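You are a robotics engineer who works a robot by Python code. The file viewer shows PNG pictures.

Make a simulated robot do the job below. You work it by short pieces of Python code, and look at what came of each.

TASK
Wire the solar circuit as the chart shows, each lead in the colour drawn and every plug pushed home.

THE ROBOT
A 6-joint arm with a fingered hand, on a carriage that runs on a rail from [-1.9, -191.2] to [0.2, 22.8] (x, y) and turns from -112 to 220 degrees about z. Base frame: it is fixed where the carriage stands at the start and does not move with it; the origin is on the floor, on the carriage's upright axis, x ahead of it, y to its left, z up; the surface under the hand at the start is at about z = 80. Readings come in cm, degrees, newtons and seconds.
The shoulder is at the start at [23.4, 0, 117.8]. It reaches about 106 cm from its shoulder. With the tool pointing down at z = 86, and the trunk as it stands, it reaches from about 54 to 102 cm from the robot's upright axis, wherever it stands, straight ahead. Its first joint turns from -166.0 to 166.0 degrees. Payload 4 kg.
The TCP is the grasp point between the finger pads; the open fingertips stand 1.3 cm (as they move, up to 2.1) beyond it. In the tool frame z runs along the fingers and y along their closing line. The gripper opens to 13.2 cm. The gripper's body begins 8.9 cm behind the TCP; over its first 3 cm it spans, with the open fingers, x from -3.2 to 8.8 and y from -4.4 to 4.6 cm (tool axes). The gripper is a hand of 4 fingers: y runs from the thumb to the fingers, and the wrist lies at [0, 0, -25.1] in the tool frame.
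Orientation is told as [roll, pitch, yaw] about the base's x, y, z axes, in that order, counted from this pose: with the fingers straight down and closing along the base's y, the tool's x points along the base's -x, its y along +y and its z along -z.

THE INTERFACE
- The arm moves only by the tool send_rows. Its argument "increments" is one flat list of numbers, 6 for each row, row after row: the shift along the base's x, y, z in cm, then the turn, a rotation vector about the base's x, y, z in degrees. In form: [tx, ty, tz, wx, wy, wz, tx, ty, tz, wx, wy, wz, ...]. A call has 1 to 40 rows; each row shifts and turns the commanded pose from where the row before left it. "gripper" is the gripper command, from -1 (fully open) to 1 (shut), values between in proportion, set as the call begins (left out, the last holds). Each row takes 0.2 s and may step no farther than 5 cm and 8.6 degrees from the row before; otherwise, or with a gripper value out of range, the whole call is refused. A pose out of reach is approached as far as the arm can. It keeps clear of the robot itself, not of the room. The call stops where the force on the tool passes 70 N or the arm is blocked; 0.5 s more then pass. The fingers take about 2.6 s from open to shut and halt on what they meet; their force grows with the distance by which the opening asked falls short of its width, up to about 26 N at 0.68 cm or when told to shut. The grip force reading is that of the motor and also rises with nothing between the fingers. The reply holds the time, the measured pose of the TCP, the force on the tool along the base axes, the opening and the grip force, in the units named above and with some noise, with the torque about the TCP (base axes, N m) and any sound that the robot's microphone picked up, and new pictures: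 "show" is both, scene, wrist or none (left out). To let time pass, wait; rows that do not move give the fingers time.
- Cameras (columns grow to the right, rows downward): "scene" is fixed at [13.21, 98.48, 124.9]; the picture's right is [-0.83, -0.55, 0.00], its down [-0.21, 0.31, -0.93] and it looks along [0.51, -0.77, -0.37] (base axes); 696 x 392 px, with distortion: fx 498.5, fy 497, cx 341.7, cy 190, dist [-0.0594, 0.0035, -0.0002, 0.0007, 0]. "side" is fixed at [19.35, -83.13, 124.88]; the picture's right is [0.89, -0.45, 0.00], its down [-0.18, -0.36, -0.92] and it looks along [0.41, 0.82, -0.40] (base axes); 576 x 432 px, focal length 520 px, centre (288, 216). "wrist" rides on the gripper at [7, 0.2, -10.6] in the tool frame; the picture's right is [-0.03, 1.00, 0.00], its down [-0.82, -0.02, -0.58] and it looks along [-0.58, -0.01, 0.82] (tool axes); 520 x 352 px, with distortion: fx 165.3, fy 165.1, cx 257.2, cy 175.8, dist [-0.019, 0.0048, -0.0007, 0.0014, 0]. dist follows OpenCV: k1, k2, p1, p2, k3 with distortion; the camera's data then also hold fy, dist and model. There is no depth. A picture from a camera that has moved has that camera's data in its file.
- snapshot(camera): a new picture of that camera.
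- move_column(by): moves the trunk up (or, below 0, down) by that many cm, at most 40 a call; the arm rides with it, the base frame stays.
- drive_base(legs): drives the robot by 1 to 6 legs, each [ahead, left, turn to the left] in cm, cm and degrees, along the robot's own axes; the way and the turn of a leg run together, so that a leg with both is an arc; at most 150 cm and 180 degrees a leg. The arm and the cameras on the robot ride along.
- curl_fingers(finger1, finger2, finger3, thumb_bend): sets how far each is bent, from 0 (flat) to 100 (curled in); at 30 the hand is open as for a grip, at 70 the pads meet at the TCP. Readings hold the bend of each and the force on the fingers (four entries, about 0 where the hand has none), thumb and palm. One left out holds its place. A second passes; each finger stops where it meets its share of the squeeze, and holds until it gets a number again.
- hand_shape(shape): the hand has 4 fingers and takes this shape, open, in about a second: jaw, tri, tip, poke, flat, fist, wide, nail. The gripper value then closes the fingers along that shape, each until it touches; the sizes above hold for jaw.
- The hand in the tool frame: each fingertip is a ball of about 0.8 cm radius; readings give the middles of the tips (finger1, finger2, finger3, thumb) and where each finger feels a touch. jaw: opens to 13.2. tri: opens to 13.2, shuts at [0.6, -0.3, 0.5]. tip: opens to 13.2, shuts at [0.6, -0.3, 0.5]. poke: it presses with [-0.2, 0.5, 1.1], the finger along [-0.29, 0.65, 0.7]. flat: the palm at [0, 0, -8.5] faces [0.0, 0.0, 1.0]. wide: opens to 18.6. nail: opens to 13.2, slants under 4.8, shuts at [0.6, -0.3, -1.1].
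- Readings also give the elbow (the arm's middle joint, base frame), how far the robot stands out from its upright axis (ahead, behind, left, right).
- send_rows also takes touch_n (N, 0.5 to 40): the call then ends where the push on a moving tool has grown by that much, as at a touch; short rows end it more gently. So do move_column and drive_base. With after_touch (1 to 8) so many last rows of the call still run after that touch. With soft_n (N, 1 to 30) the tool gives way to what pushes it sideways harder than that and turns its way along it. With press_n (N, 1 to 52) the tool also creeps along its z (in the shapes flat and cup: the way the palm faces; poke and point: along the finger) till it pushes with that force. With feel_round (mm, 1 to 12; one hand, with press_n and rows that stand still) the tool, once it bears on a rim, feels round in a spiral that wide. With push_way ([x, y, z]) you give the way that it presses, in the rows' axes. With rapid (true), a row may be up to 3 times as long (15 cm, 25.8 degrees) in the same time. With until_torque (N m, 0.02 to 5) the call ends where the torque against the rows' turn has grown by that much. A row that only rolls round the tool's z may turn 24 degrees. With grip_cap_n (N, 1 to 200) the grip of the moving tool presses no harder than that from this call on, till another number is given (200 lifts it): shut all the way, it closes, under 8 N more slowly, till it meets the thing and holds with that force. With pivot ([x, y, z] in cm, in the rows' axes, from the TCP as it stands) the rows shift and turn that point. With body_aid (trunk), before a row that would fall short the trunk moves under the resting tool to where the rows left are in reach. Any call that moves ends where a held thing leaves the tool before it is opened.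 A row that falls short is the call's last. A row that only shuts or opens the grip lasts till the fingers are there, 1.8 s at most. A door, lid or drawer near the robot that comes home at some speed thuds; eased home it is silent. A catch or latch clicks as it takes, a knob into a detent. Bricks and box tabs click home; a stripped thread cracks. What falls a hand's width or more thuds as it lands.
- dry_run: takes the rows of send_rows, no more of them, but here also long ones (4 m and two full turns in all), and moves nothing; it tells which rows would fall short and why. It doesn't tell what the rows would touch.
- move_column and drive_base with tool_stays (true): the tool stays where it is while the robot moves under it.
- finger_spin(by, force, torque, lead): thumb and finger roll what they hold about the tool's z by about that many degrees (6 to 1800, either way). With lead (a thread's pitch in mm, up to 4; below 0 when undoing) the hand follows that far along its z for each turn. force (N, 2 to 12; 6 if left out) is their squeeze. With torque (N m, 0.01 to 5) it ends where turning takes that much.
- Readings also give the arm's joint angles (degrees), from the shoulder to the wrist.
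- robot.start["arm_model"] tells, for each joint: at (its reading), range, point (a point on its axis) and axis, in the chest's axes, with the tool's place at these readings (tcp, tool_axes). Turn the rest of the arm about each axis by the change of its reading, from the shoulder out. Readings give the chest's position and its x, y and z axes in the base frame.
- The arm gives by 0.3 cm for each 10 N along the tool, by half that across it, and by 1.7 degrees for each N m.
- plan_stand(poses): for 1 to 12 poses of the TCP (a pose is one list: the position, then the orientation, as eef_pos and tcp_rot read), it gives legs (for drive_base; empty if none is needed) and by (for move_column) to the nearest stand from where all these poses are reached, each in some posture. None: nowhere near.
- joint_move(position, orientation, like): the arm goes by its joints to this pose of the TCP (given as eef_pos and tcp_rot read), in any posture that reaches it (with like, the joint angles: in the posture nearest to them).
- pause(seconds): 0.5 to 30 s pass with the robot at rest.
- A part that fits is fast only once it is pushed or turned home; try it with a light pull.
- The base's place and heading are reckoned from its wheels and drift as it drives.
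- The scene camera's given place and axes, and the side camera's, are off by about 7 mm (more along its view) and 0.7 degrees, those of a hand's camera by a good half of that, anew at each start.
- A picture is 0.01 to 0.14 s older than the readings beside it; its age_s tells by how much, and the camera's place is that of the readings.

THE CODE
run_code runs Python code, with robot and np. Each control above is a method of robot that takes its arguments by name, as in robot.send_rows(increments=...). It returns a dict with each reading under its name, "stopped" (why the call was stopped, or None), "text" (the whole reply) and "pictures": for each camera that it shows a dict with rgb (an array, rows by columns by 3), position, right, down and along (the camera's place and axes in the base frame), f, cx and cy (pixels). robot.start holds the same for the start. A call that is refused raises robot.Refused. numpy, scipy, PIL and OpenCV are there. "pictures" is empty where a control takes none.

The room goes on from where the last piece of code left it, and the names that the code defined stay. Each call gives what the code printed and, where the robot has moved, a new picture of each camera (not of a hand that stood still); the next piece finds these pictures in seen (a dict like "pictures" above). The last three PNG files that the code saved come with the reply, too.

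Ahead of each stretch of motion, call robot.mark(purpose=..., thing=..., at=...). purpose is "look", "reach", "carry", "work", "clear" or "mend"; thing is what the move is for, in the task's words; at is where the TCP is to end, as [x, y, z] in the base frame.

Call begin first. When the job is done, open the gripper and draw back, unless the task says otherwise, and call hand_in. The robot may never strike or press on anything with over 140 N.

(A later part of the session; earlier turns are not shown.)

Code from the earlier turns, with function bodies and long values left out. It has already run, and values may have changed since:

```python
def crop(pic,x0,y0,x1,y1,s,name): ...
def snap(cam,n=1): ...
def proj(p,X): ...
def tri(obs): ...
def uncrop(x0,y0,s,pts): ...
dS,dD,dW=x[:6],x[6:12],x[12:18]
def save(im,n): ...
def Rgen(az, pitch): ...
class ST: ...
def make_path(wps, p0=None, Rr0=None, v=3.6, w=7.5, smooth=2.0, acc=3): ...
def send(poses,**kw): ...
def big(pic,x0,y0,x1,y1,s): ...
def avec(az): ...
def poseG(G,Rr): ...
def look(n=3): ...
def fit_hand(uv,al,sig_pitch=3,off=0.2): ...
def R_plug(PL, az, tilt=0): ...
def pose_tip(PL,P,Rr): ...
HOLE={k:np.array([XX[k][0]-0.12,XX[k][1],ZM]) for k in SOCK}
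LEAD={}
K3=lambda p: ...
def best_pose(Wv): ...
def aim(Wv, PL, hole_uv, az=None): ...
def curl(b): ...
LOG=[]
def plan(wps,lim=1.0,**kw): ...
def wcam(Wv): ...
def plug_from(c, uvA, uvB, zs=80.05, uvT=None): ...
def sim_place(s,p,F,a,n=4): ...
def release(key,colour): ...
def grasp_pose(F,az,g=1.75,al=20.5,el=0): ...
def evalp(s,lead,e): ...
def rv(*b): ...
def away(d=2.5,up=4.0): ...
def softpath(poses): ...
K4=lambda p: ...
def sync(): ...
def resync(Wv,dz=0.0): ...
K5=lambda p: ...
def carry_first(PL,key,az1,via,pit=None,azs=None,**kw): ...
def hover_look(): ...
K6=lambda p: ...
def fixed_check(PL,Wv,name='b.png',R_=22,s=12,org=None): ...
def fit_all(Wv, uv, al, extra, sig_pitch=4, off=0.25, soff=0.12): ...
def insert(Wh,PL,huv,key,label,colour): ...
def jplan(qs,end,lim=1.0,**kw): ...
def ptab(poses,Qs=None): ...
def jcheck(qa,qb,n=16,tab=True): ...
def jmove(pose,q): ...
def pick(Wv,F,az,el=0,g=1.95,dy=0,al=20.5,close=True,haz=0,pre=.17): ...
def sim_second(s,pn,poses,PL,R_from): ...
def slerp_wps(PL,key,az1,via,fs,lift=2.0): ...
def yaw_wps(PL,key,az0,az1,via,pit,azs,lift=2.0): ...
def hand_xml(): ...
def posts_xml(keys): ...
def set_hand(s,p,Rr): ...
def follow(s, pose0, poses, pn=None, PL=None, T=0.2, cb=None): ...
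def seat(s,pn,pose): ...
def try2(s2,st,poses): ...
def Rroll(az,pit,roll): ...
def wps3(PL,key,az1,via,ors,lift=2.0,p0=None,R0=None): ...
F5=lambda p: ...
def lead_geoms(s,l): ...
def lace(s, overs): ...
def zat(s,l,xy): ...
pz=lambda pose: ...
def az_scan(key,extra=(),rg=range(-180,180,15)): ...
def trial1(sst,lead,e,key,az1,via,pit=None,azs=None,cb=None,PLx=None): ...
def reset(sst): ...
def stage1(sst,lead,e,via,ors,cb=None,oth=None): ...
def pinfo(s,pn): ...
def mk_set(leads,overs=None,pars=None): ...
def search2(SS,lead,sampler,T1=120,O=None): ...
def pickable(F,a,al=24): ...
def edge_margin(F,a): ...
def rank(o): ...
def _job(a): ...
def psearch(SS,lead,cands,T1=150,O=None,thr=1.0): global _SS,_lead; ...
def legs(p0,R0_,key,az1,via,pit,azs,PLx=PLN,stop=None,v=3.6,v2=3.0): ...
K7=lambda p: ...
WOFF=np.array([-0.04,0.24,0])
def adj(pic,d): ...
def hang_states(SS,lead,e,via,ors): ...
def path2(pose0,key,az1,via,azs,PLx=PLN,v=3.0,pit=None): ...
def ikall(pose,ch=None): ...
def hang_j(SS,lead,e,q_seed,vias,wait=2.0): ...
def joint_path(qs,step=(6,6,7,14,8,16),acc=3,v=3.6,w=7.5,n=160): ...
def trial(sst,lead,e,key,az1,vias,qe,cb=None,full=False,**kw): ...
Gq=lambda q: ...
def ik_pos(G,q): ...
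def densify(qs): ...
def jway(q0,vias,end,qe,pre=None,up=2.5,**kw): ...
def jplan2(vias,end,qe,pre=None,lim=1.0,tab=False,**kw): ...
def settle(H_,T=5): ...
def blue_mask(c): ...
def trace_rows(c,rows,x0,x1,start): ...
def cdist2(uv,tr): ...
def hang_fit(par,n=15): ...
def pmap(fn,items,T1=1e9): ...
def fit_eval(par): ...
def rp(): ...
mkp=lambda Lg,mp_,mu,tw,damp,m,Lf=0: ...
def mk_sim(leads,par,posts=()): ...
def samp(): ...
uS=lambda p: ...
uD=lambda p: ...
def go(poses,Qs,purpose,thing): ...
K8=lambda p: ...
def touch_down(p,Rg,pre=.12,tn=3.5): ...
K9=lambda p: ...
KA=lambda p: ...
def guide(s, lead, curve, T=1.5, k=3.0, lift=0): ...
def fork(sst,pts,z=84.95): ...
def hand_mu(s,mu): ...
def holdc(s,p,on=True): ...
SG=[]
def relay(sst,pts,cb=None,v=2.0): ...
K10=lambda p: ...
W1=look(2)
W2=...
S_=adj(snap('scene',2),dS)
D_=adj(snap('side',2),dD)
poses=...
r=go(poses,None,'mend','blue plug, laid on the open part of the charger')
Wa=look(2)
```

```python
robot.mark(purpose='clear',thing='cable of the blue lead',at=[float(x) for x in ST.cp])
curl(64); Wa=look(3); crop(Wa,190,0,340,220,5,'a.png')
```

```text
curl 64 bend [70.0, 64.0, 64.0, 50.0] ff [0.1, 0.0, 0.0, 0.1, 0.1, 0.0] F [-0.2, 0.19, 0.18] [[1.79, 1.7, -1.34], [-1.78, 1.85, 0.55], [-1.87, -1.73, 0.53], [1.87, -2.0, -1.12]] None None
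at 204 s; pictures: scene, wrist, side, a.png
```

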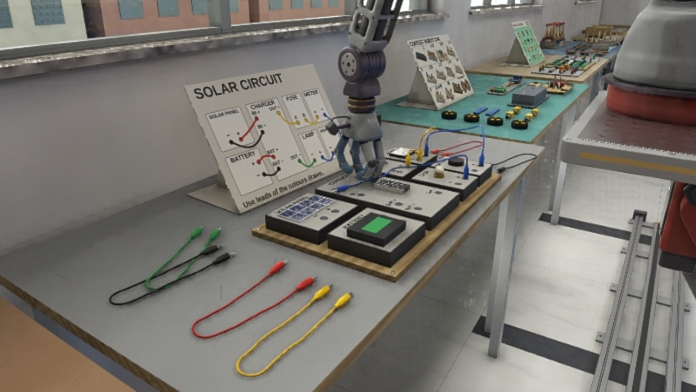

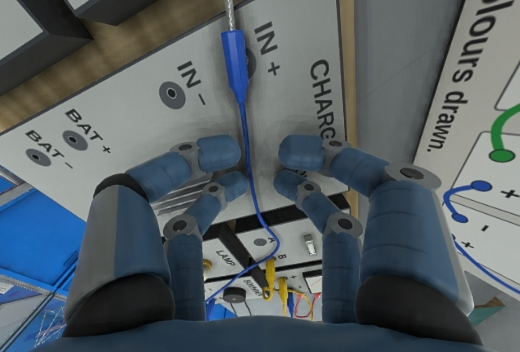

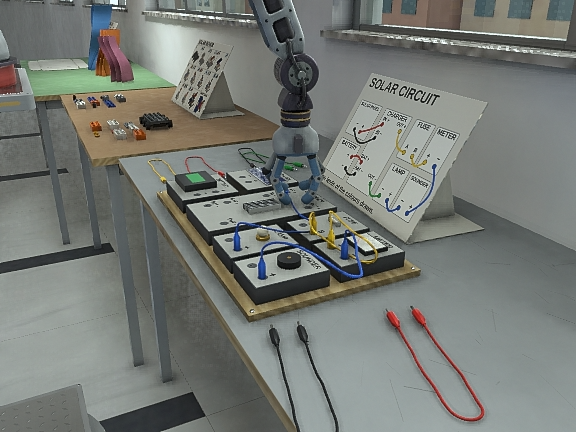

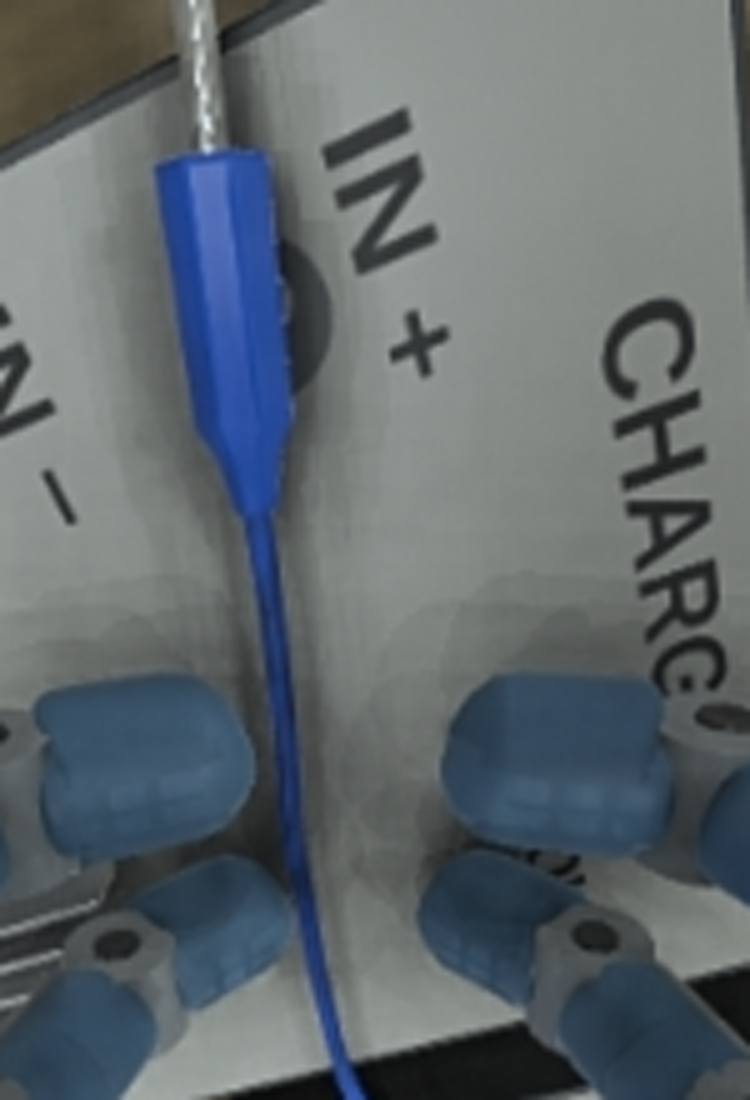

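```python
KB=lambda p: uncrop(190,0,5,p); Fq,azq=plug_from(wcam(Wa),KB((212,152)),KB((257,512)),zs=84.22); print(pickable(Fq,avec(azq)))
hp=grasp_pose(Fq,azq-2,g=1.95,al=23); hp=(hp[0]+[0,0,3],hp[1]); qe=ikall(hp)[0]; print(qe)
poses,Qs=jplan2([],hp,qe,pre=(ST.cp+[0,0.3,2.2],ST.cR),up=1.0,tab=True)
r=go(poses,Qs,'reach','second plug of the left blue lead')
if r: Wv=look(); crop(Wv,225,135,305,225,12,'a.png')
```

```text
F [68.51 15.61 84.77] az 73.4 len 3.30
(np.float64(73.41191453995665), np.float64(0.0), (1.22, 'box9'), array([61.5 , -7.93, 97.05]))
[ 31.    79.61  82.52  71.07  71.87 -71.62]
rows 12 margin [133.  38.  54.  93.  43. 100.] q6 nearest 0: 21.8 end [ 31.  80.  83.  71.  72. -72.]
close: []
soft [23, 24, 23, 23, 22, 21, 19, 16, 14, 11, 10, 9]
0 [66.66  6.55 86.59] [70. 89.] roll -1 [14. 64. 93.  2. 24.  4.]
1 [66.58  7.24 87.56] [71. 86.] roll -4 [15. 64. 91.  9. 29. -3.]
2 [66.63  8.29 87.78] [72. 79.] roll -8 [ 17.  65.  88.  18.  36. -14.]
3 [66.72  9.23 87.89] [73. 72.] roll -10 [ 19.  66.  86.  27.  41. -23.]
4 [66.82 10.09 88.  ] [75. 64.] roll -11 [ 21.  68.  85.  34.  46. -31.]
5 [66.94 10.89 88.12] [76. 57.] roll -11 [ 23.  69.  84.  41.  51. -38.]
6 [67.06 11.64 88.25] [76. 49.] roll -10 [ 25.  71.  83.  47.  56. -45.]
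7 [67.19 12.35 88.39] [76. 42.] roll -8 [ 27.  73.  83.  54.  60. -52.]
8 [67.36 13.   88.52] [76. 36.] roll -6 [ 28.  74.  83.  59.  64. -59.]
9 [67.58 13.52 88.49] [74. 29.] roll -3 [ 30.  77.  83.  65.  68. -65.]
10 [67.78 13.72 88.22] [72. 25.] roll -1 [ 31.  79.  83.  69.  71. -69.]
11 [67.89 13.76 87.99] [71. 23.] roll 0 [ 31.  80.  83.  71.  72. -72.]
dry: every row is in reach
fingertips at the last pose, as now bent (base frame): [[69.4, 12.9, 92.0], [69.5, 13.2, 88.0], [66.1, 14.3, 88.0], [65.8, 14.3, 91.9]]
t 207.3 stop None pos [67.81, 13.87, 89.73] rot [1.8, 67.2, -106.9] F [0.4, 0.4, 0.1] w 2.29 g 0.0 ff [0.0, 0.1, 0.1, 0.0, 0.0, 0.1] q [31.3, 79.6, 0.0, 82.8, 71.2, 71.9, -72.7]
   err [-0.16 -0.12 -0.11] [-0.02 -0.73  0.03]
at 207 s; pictures: scene, wrist, side, a.png
```

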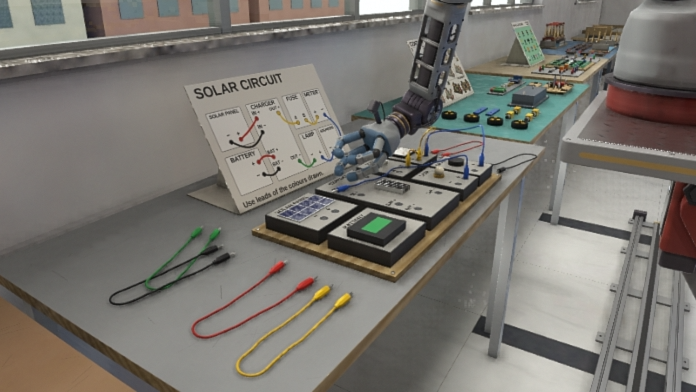

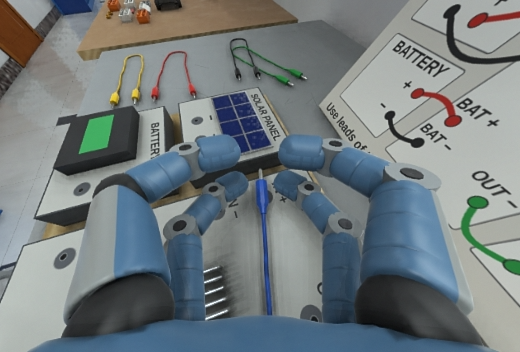

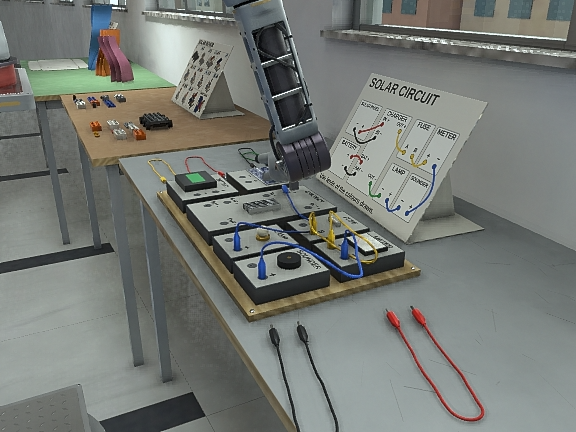

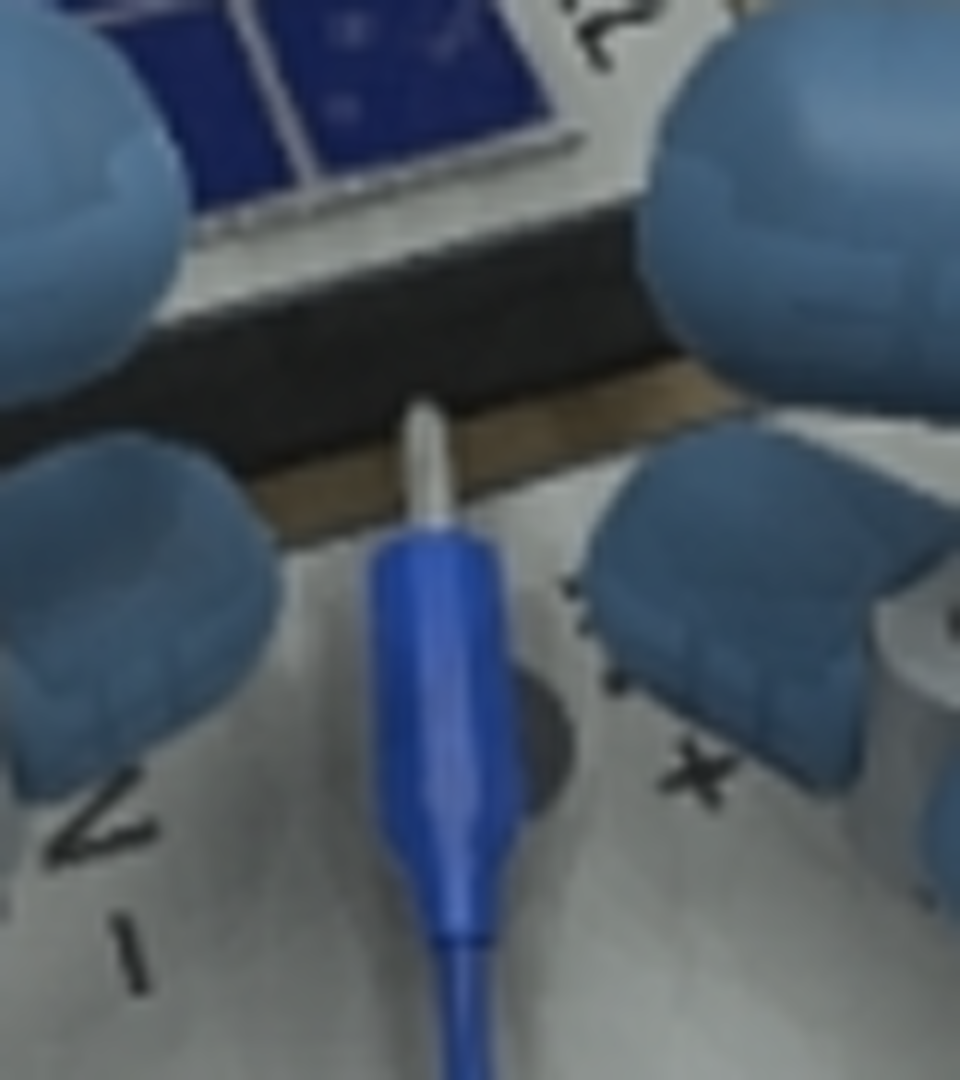

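```python
Fq,azq=plug_from(wcam(Wv),K4((432,527)),K4((464,940)),zs=84.2,uvT=K4((424,398)))
robot.mark(purpose='reach',thing='second plug of the left blue lead',at=[float(x) for x in grasp_pose(Fq,azq,g=1.95)[0]])
Wg=pick(Wv,Fq,azq,g=1.95,al=23,pre=.22)
resync(Wg,-0.12)
```

```text
pin 1.65 F [68.48 15.77 84.75] az 74.0 len 3.45
close: [(('dist', 'box3'), (0.08, 0)), (('tip', 'box3'), (0.15, 0))]
t 210.9 stop None pos [67.93, 13.9, 86.88] rot [0.9, 67.3, -105.1] F [-1.2, -1.5, 8.6] w 2.32 g 3.9 ff [0.1, 0.0, 8.7, 0.0, 0.0, 0.0] q [31.0, 84.4, 0.0, 76.3, 68.5, 73.4, -70.9]
   err [-0.17 -0.22  0.7 ] [ 0.2  -0.42  0.11]
G [67.88 13.67 85.03] mean [-0.13, 0.4, 7.48] [None, None, [-2.33, -1.67, 1.49], None]
curl 75 bend [70.0, 71.0, 66.0, 52.0] ff [0.0, 7.3, 14.5, 0.0, 0.1, 0.1] F [-1.58, 0.01, 7.7] [[1.79, 1.7, -1.34], [-1.82, 0.74, 0.25], [-1.84, -1.51, 0.51], [1.87, -2.0, -1.12]] [None, [-1.84, 0.1, 0.3], [-2.23, -1.27, 0.92], None] None
at 212 s; pictures: scene, wrist, side, a.png
```

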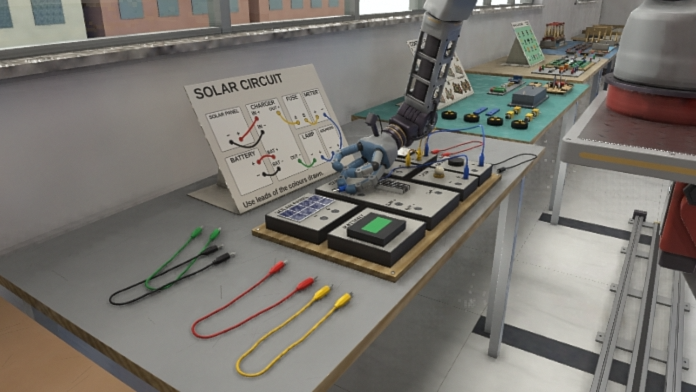

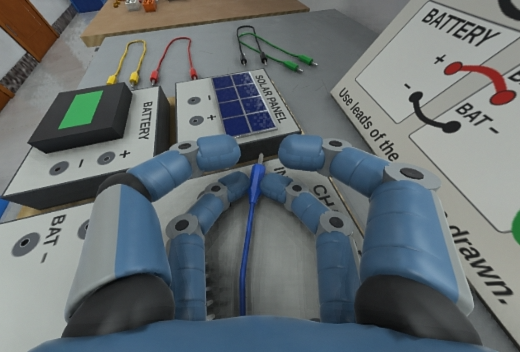

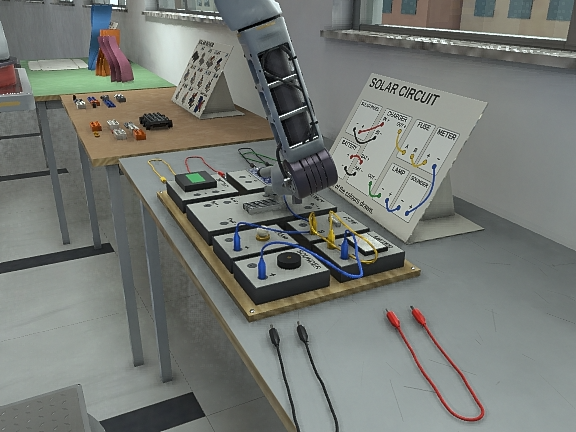

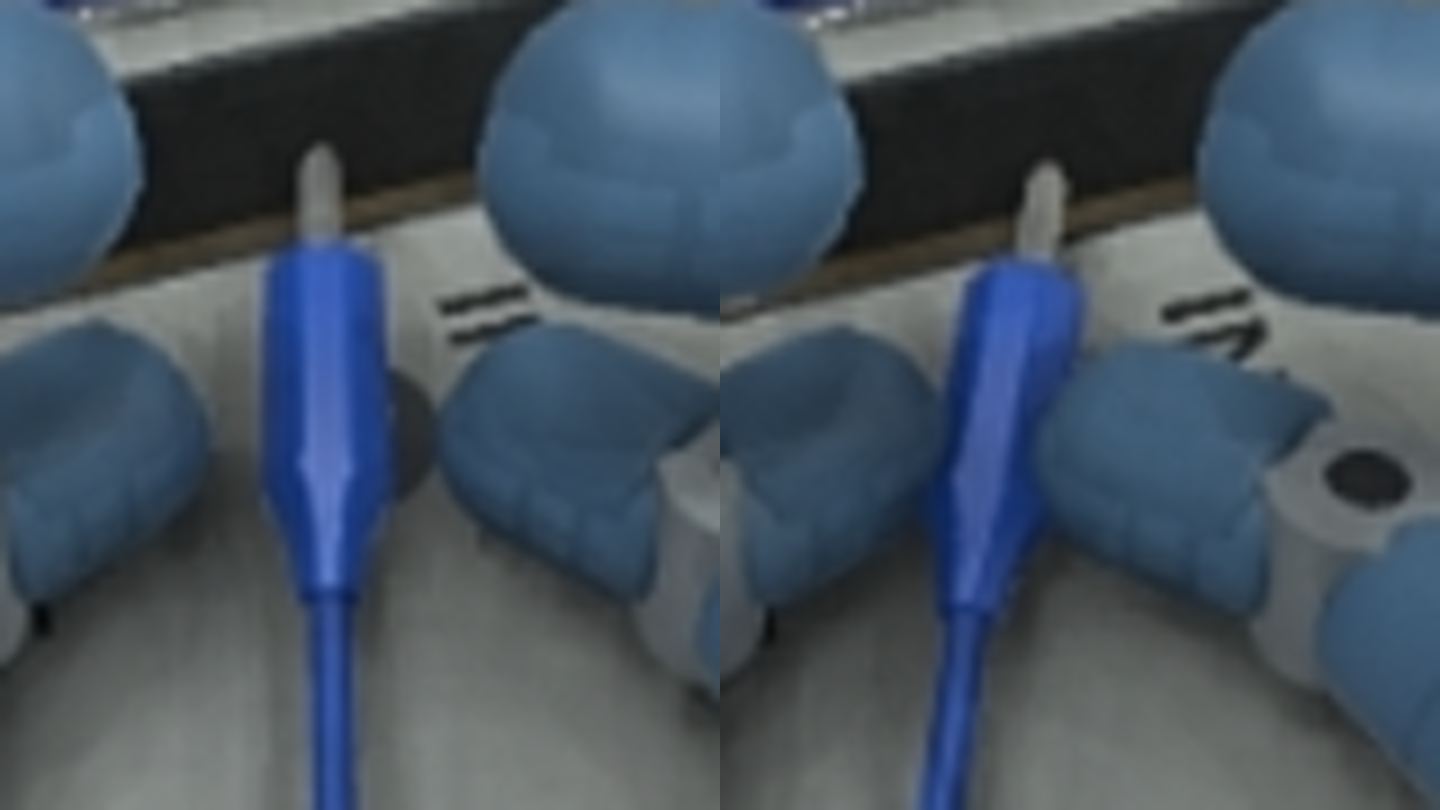

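```python
PL=fit_hand(K5([(1048,160),(1030,262),(985,505),(968,605)]),23)
pts=[(63.2,2,95,90,90),(68.3,11,94.5,80,90),(67.6,8,88,70,90),(66.7,6.3,85.4,70,90)]; SH=[]
for sst in SG[:3]:
    relay(sst,pts); s=sst[0]; s.hold('bL1'); pb,Rb=best_pose(Wg); sim_place(s,'bL1',pb+Rb@PL['F']-[0,0,.1],Rb@PL['a'],n=3); s.wait(.3); SH.append((s,s.state()))
def try2(sst,pn,poses):
    s=reset(sst); follow(s,(ST.cp,ST.cR),poses,pn); s.wait(.3); C1=s.curve(pn[:-1]); seat(s,pn,poses[-1]); return C1,s.curve(pn[:-1])
hov=pose_tip(PL,HOLE['snd-']+[0,0,1.0],R_plug(PL,90)); qe=ikall(hov)[1]; print(ikall(hov),ST.q)
w0=ST.q[3:]; w1=qe[3:]; CAND=[]
for vias in ([([58,0,95],w0+(w1-w0)*.55)],[([62,-8,96],w0+(w1-w0)*.5)],[([50,8,94],w0+(w1-w0)*.4),([44,-8,94],w0+(w1-w0)*.85)],[([56,8,96],w0+(w1-w0)*.4),([49,-7,97],w0+(w1-w0)*.85)]):
    poses,Qs=jplan2(vias,hov,qe,pre=(ST.cp+[0,0,2.2],ST.cR),up=3.5); CAND.append((poses,Qs))
    for sst in SH: C1,C2=try2(sst,'bL1',poses); print('   ',C1[[4,8,12]].round(0).tolist(),C2[[4,8,12]].round(0).tolist())
```

```text
F [-1.28 -0.19  2.26] pitch 22.3 yaw 8.9 g 1.87 tip [-0.68  0.06  3.73] res [ 1.09  0.97 -1.24 -1.28  0.39 -2.79  0.05  1.74  0.52 -0.23]
[array([ 30.2 ,  60.18, 112.73, -83.5 ,  23.75,  50.06]), array([  30.2 ,   60.18,  112.73,   96.5 ,  -23.75, -129.94])] [ 31.   84.4  76.3  68.6  73.4 -70.9]
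rows 17 margin [130.  34.  27.  64.  42.  39.] q6 nearest 0: 0.2 end [  30.   60.  113.   97.  -24. -130.]
close: [(('dist', 'box3'), (0.97, 0))]
soft [8, 9, 12, 15, 17, 18, 19, 19, 18, 17, 15, 13, 10, 8, 6, 4, 4]
    [[42.0, -8.0, 92.0], [33.0, -11.0, 94.0], [43.0, -13.0, 95.0]] [[44.0, -10.0, 92.0], [35.0, -15.0, 93.0], [43.0, -14.0, 94.0]]
    [[43.0, -7.0, 92.0], [34.0, -10.0, 95.0], [43.0, -12.0, 96.0]] [[44.0, -10.0, 92.0], [35.0, -15.0, 93.0], [44.0, -14.0, 94.0]]
    [[45.0, -13.0, 89.0], [39.0, -21.0, 85.0], [43.0, -18.0, 93.0]] [[43.0, -10.0, 92.0], [34.0, -15.0, 91.0], [43.0, -14.0, 93.0]]
rows 18 margin [125.  34.  31.  64.  42.  39.] q6 nearest 0: 2.3 end [  30.   60.  113.   97.  -24. -130.]
close: [(('dist', 'box3'), (0.93, 0))]
soft [8, 9, 11, 14, 14, 14, 15, 13, 12, 10, 10, 9, 9, 7, 6, 5, 4, 4]
    [[42.0, -7.0, 92.0], [34.0, -11.0, 95.0], [43.0, -12.0, 95.0]] [[44.0, -10.0, 92.0], [35.0, -15.0, 93.0], [43.0, -14.0, 94.0]]
    [[43.0, -7.0, 92.0], [34.0, -10.0, 95.0], [43.0, -12.0, 96.0]] [[44.0, -10.0, 92.0], [35.0, -15.0, 93.0], [44.0, -14.0, 94.0]]
    [[42.0, -10.0, 87.0], [35.0, -17.0, 86.0], [42.0, -15.0, 93.0]] [[43.0, -10.0, 92.0], [34.0, -15.0, 91.0], [43.0, -14.0, 93.0]]
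rows 19 margin [126.  34.  18.  65.  42.  40.] q6 nearest 0: 2.0 end [  30.   60.  113.   97.  -24. -130.]
close: [(('dist', 'box3'), (0.95, 0))]
soft [8, 9, 11, 13, 15, 17, 20, 21, 21, 21, 19, 17, 15, 12, 10, 8, 5, 4, 4]
    [[48.0, -14.0, 91.0], [48.0, -23.0, 87.0], [49.0, -19.0, 94.0]] [[51.0, -12.0, 93.0], [57.0, -19.0, 96.0], [52.0, -14.0, 94.0]]
    [[48.0, -14.0, 91.0], [48.0, -23.0, 88.0], [49.0, -19.0, 94.0]] [[52.0, -12.0, 92.0], [60.0, -17.0, 93.0], [53.0, -13.0, 93.0]]
    [[48.0, -14.0, 91.0], [49.0, -23.0, 87.0], [49.0, -19.0, 94.0]] [[48.0, -14.0, 90.0], [49.0, -24.0, 87.0], [49.0, -18.0, 93.0]]
rows 18 margin [131.  34.  20.  64.  42.  39.] q6 nearest 0: 2.5 end [  30.   60.  113.   97.  -24. -130.]
close: []
soft [8, 9, 12, 15, 17, 21, 22, 23, 23, 22, 19, 17, 15, 12, 9, 6, 4, 4]
    [[42.0, -8.0, 92.0], [33.0, -11.0, 94.0], [43.0, -12.0, 95.0]] [[44.0, -10.0, 92.0], [35.0, -15.0, 93.0], [43.0, -14.0, 94.0]]
    [[43.0, -7.0, 92.0], [34.0, -10.0, 95.0], [43.0, -12.0, 96.0]] [[44.0, -10.0, 92.0], [35.0, -15.0, 93.0], [44.0, -14.0, 94.0]]
    [[45.0, -13.0, 89.0], [38.0, -20.0, 86.0], [43.0, -17.0, 93.0]] [[43.0, -10.0, 92.0], [34.0, -15.0, 91.0], [43.0, -14.0, 93.0]]
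at 212 s; pictures: none, as the robot has not moved
```

```python
poses,Qs=CAND[3]
r=go(poses,Qs,'carry','blue plug to the sounder - socket')
if r: Wh=hover_look(); print(r['fingertips'],r.get('touch')); crop(ST.D,190,170,340,300,8,'d.png')
```

```text
dry: every row is in reach
fingertips at the last pose, as now bent (base frame): [[50.3, -9.3, 88.5], [49.2, -13.2, 88.7], [46.9, -13.3, 88.7], [46.5, -9.4, 88.9]]
t 216.5 stop None pos [48.36, -11.49, 88.42] rot [-9.5, -22.0, -86.0] F [-0.5, -0.4, 0.3] w 2.31 g 7.0 ff [0.0, 7.0, 6.9, 0.1, 0.0, 0.0] q [30.3, 60.1, 0.0, 113.0, 95.4, -23.6, -129.2]
   err [-0.06  0.07  0.08] [ 0.05 -0.07  0.41]
[[1.79, 1.7, -1.34], [-1.82, 0.74, 0.25], [-1.85, -1.52, 0.51], [1.87, -2.0, -1.12]] [None, [-1.88, 0.1, 0.28], [-1.89, -0.94, 0.35], None]
at 216 s; pictures: scene, wrist, side, a.png, d.png
```

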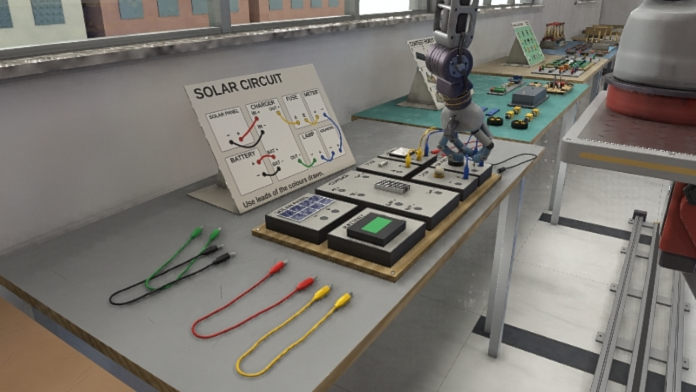

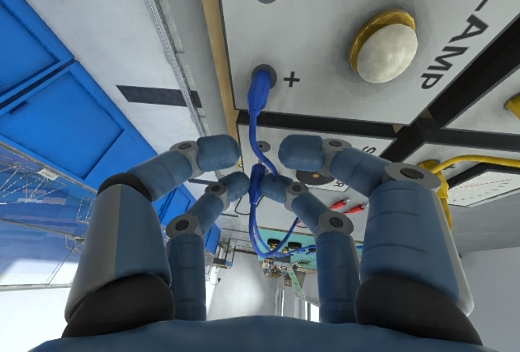

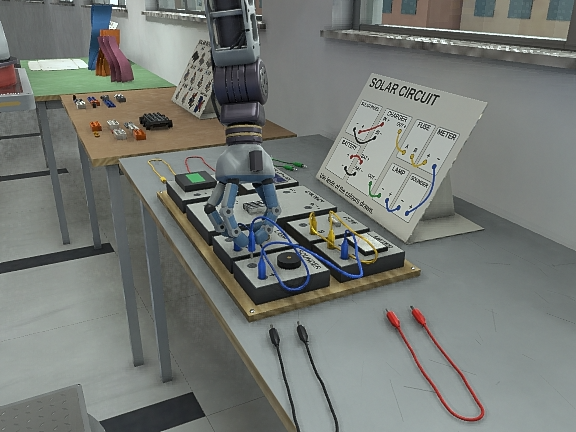

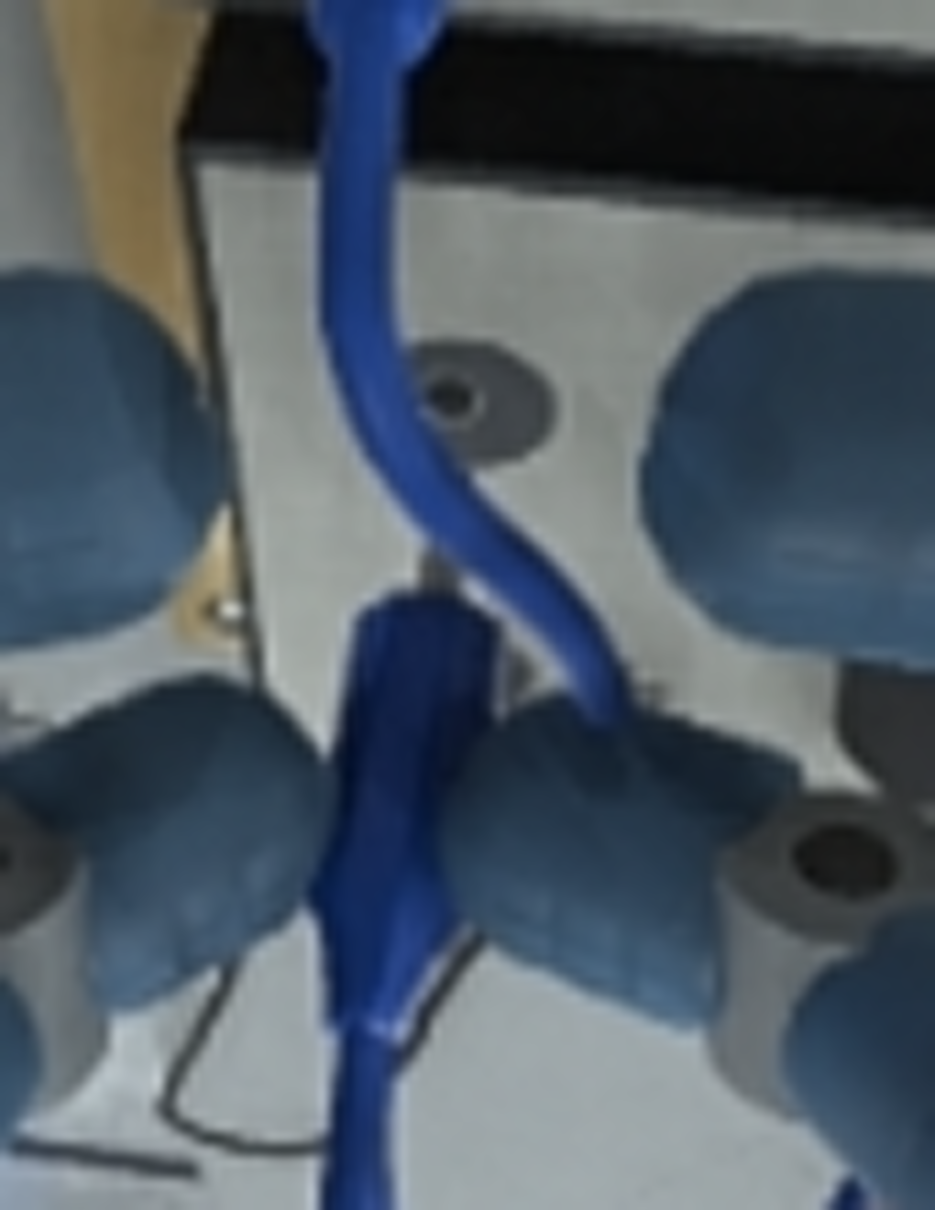

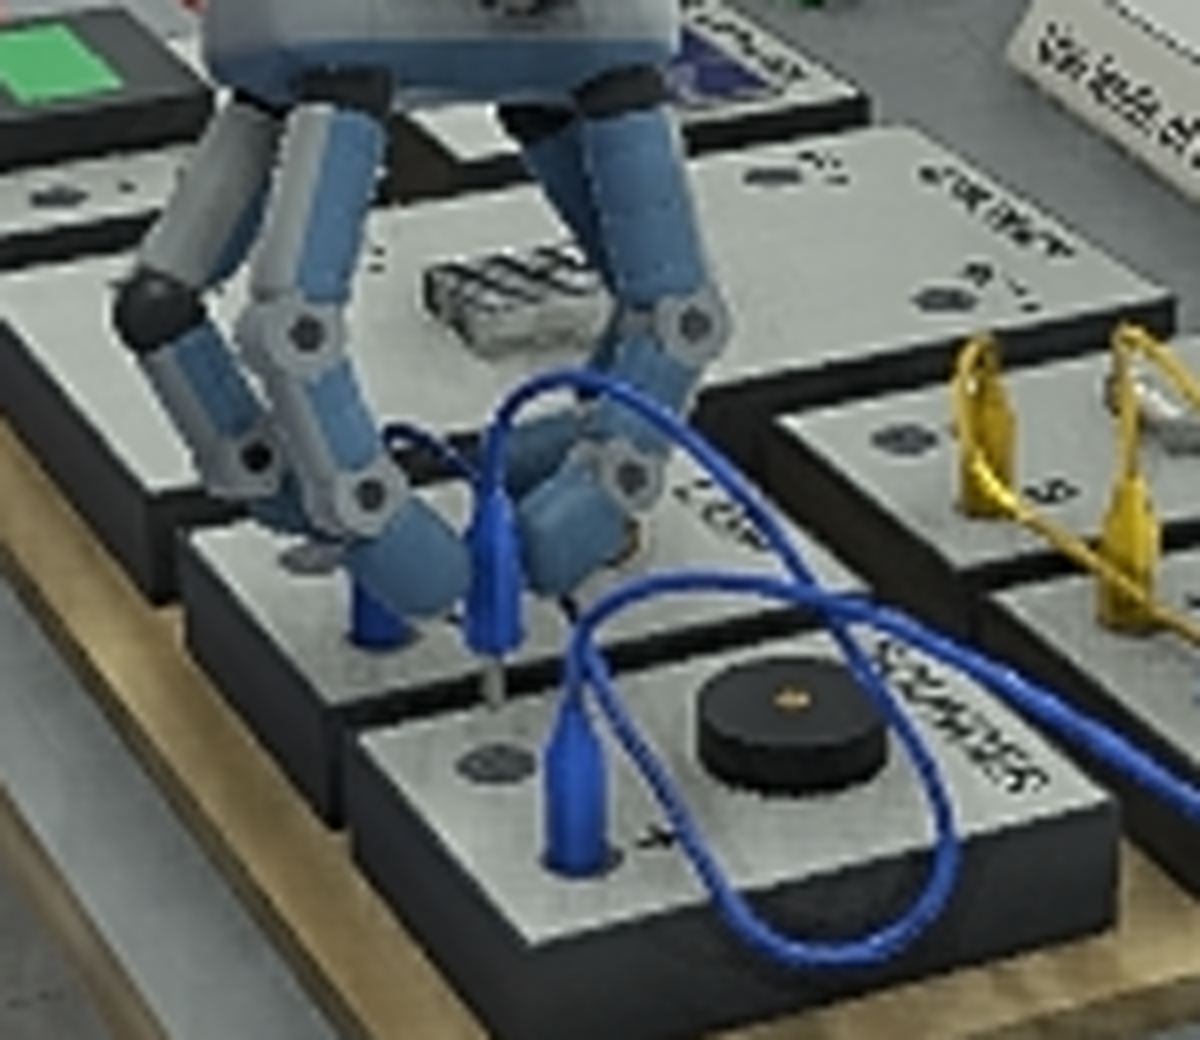

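```python
PL0=PL; uv=K3([(np.nan,np.nan),(430,595),(385,905),(365,1030)])
PL=fit_hand(uv,23); fixed_check(PL,Wh); h,Rn=aim(Wh,PL,K3((450,399)))
print(proj(wcam(Wh),np.array([ST.cp+ST.cR@PL0['tip'],ST.cp+ST.cR@PL['tip']])))
```

```text
F [-1.24 -0.19  2.17] pitch 24.0 yaw 8.1 g 1.80 tip [-0.59  0.03  3.62] res [ 0.05  0.15 -0.09 -2.94  0.04  1.04  0.16  0.34]
hole [ 47.78 -13.79  84.16] tip [ 47.99 -13.48  85.25] d [-0.21 -0.32 -1.09] axis [-0.01  0.03 -1.  ] zoff 0.03
[[261.24 153.53]
 [260.98 153.26]]
at 216 s; pictures: b.png
```

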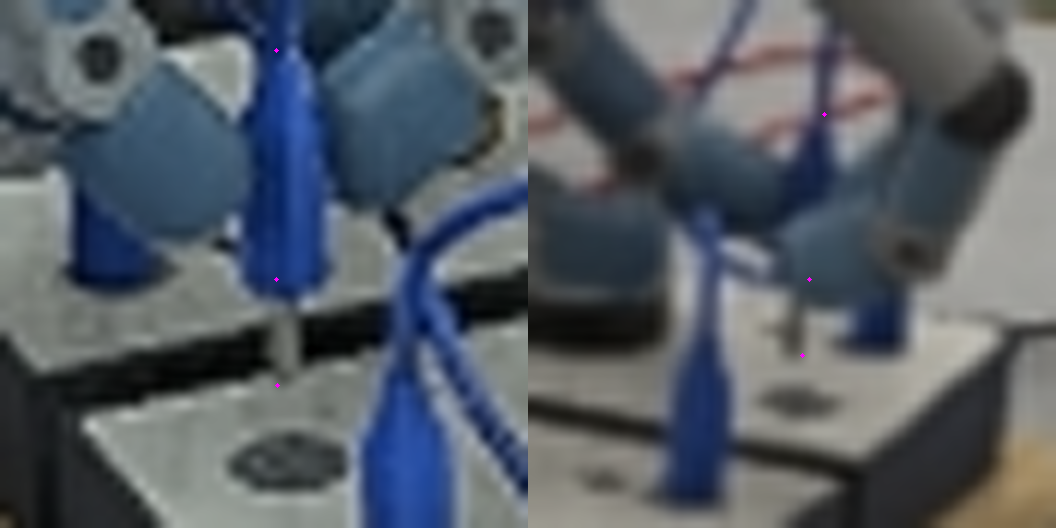

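```python
ok=insert(Wh,PL,K3((450,399)),'snd-','sounder -','blue'); print(ok)
```

```text
hole [ 47.78 -13.79  84.16] tip [ 47.99 -13.48  85.25] d [-0.21 -0.32 -1.09] axis [-0.01  0.03 -1.  ] zoff 0.03
t 218.3 stop None pos [48.18, -11.59, 86.5] rot [-9.1, -24.0, -85.9] F [0.5, 0.3, 2.7] w 2.31 g 7.4 ff [0.0, 7.5, 7.7, 0.1, 0.0, 0.0] q [30.0, 62.6, 0.0, 112.9, 86.9, -24.8, -119.9]
   err [-0.    0.19 -0.14] [-0.15  0.16  0.66]
depth 0.69
t 219.4 stop None pos [48.36, -11.76, 86.04] rot [-9.0, -24.2, -85.9] F [-0.2, 1.3, 5.7] w 2.31 g 8.9 ff [0.0, 8.0, 8.6, 0.0, 0.1, 0.0] q [30.0, 63.5, 0.0, 112.2, 86.2, -25.0, -119.1]
   err [0.18 0.02 0.15] [-0.35  0.06  0.7 ]
   mean [-0.64, 0.62, 5.61] tip [ 47.97 -13.8   83.02] [None, [-1.9, 0.09, 0.16], [-1.89, -0.98, 0.38], None] [[-1.74, 0.63, 0.18], [-1.75, -1.66, 0.52]] [] []
depth 1.14 [0.0, 8.0, 8.6, 0.0, 0.1, 0.0]
curl 64.5 bend [70.0, 65.0, 64.0, 52.0] ff [0.1, 0.1, 0.0, 0.0, 0.0, 0.0] F [-0.62, 0.18, 1.57] [[1.79, 1.7, -1.34], [-1.86, 1.73, 0.5], [-1.77, -1.89, 0.53], [1.87, -2.0, -1.12]] None None
t 221.8 stop None pos [47.75, -11.79, 87.62] rot [-0.1, -21.7, -89.5] F [0.4, -0.5, 0.5] w 2.31 g 0.1 ff [0.1, 0.0, 0.1, 0.0, 0.1, 0.0] q [33.7, 59.9, 0.0, 118.1, 60.4, -20.6, -94.8]
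   err [-0.03  0.17  0.02] [0.3  0.09 0.73]
curl 71 bend [70.0, 69.0, 69.0, 96.0] ff [0.0, 7.7, 7.3, 0.0, 0.0, 0.0] F [0.06, 0.0, 0.43] [[1.79, 1.7, -1.34], [-1.81, 1.01, 0.65], [-1.82, -0.98, 0.58], [1.87, -2.0, -1.12]] [None, [-1.72, 0.39, 0.8], [-1.69, -0.44, 0.73], None] None
   HEARD snap
t 224.4 stop None pos [47.96, -11.8, 86.7] rot [0.1, -22.4, -89.4] F [-1.4, 0.4, 17.0] w 2.32 g 13.2 ff [0.1, 12.1, 14.0, 0.0, 0.0, 0.0] q [33.4, 61.2, 0.0, 117.4, 58.9, -21.7, -92.9]
   err [0.18 0.16 0.5 ] [-0.4  -0.09  0.9 ]
   mean [-0.99, 0.24, 16.51] tip [ 48.02 -13.73  83.58] [None, [-1.79, 0.54, 0.55], [-1.76, -0.44, 0.56], None] [[-1.82, 0.95, 0.49], [-1.75, -0.91, 0.52]] ['heard'] []
HEARD ['snap']
True
at 224 s; pictures: scene, wrist, side, a.png
```

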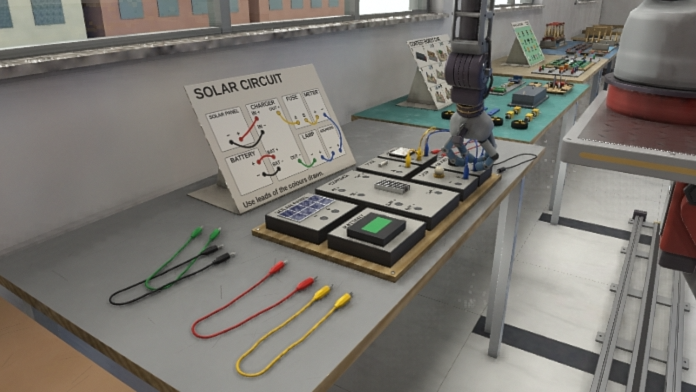

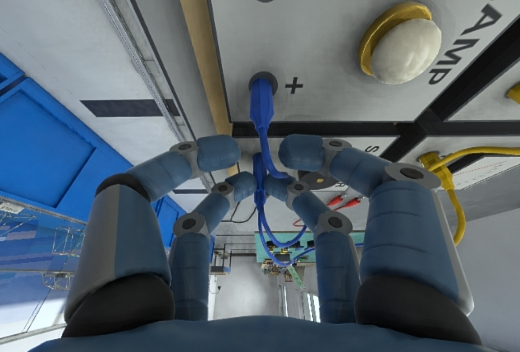

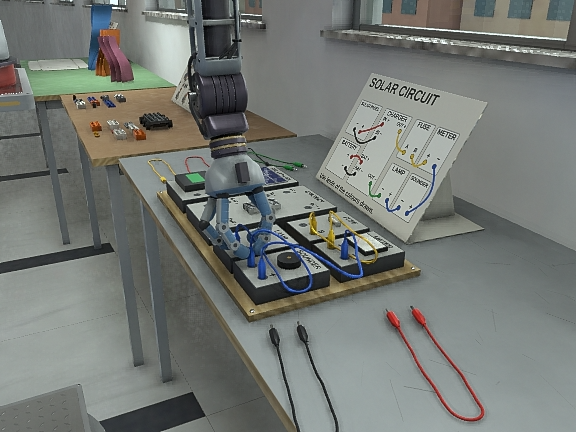

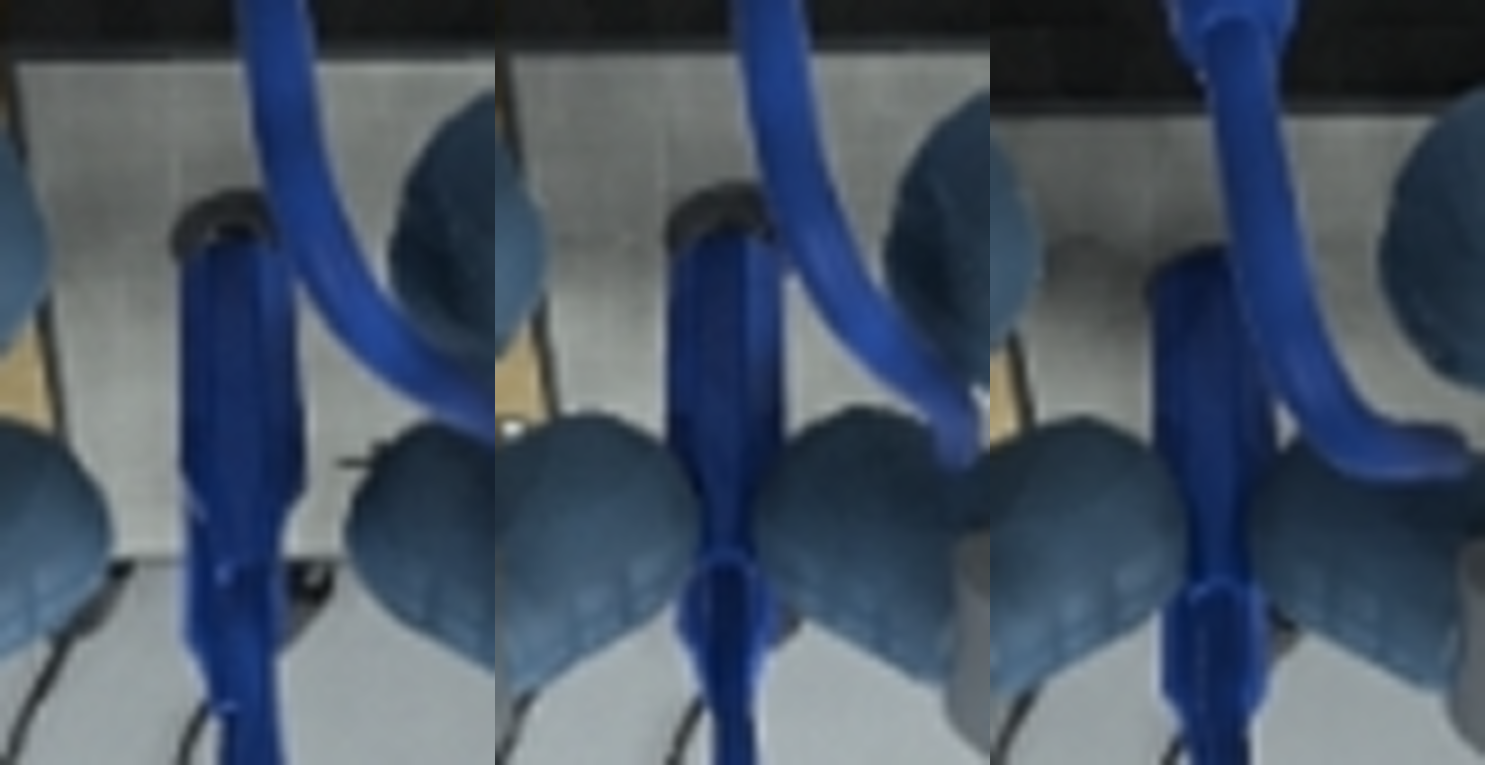

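```python
Wr=release('snd-','blue'); crop(Wr,200,90,340,270,6,'a.png')
for k in ('rL','gL','kL','yL'):
    if not globals().get('_shifted'): LEAD[k]=(LEAD[k][0]+WOFF[:2],)+tuple(LEAD[k][1:])
_shifted=True
P2,a0,a1=LEAD['gL']; Fg=np.r_[P2[0]+3.4*avec(a0)[:2],80.6]; print(Fg,a0)
hpg=grasp_pose(Fg,a0,g=1.95,al=21); hpg=(hpg[0]+[0,0,3],hpg[1])
for ch in ([11,21.7,130.4],[16,21.7,126.4],[18.7,21.7,123.9],[23.3,21.7,117.8]):
    w=grasp_pose(Fg,a0,g=1.95,al=21); print(ch,np.linalg.norm(w[0]-25.1*w[1][:,2]-ch).round(1),[None if q is None else q[0].round(0) for q in [ikall(w,np.array(ch))]])
```

```text
t 225.2 stop None pos [47.79, -11.82, 87.31] rot [-0.1, -21.7, -89.4] F [0.9, 0.5, 0.4] w 2.29 g 4.2 ff [0.1, 4.7, 3.8, 0.1, 0.1, 0.0] q [33.7, 60.4, 0.0, 117.8, 60.2, -20.7, -94.6]
   err [0.01 0.14 0.01] [0.3  0.09 0.83]
curl 64 bend [70.0, 64.0, 64.0, 52.0] ff [0.1, 0.0, 0.1, 0.1, 0.0, 0.1] F [0.21, -0.11, 0.08] [[1.79, 1.7, -1.34], [-1.81, 1.71, 0.42], [-1.85, -1.79, 0.48], [1.87, -2.0, -1.12]] None None
[85.78 39.68 80.6 ] -68.75649858393005
[11, 21.7, 130.4] 86.8 [None]
[16, 21.7, 126.4] 81.3 [None]
[18.7, 21.7, 123.9] 78.2 [array([ -36.,   96.,   38.,  -65.,   85., -134.])]
[23.3, 21.7, 117.8] 72.4 [array([ -38.,   82.,   63.,  -65.,   82., -124.])]
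at 226 s; pictures: scene, wrist, side, a.png
```

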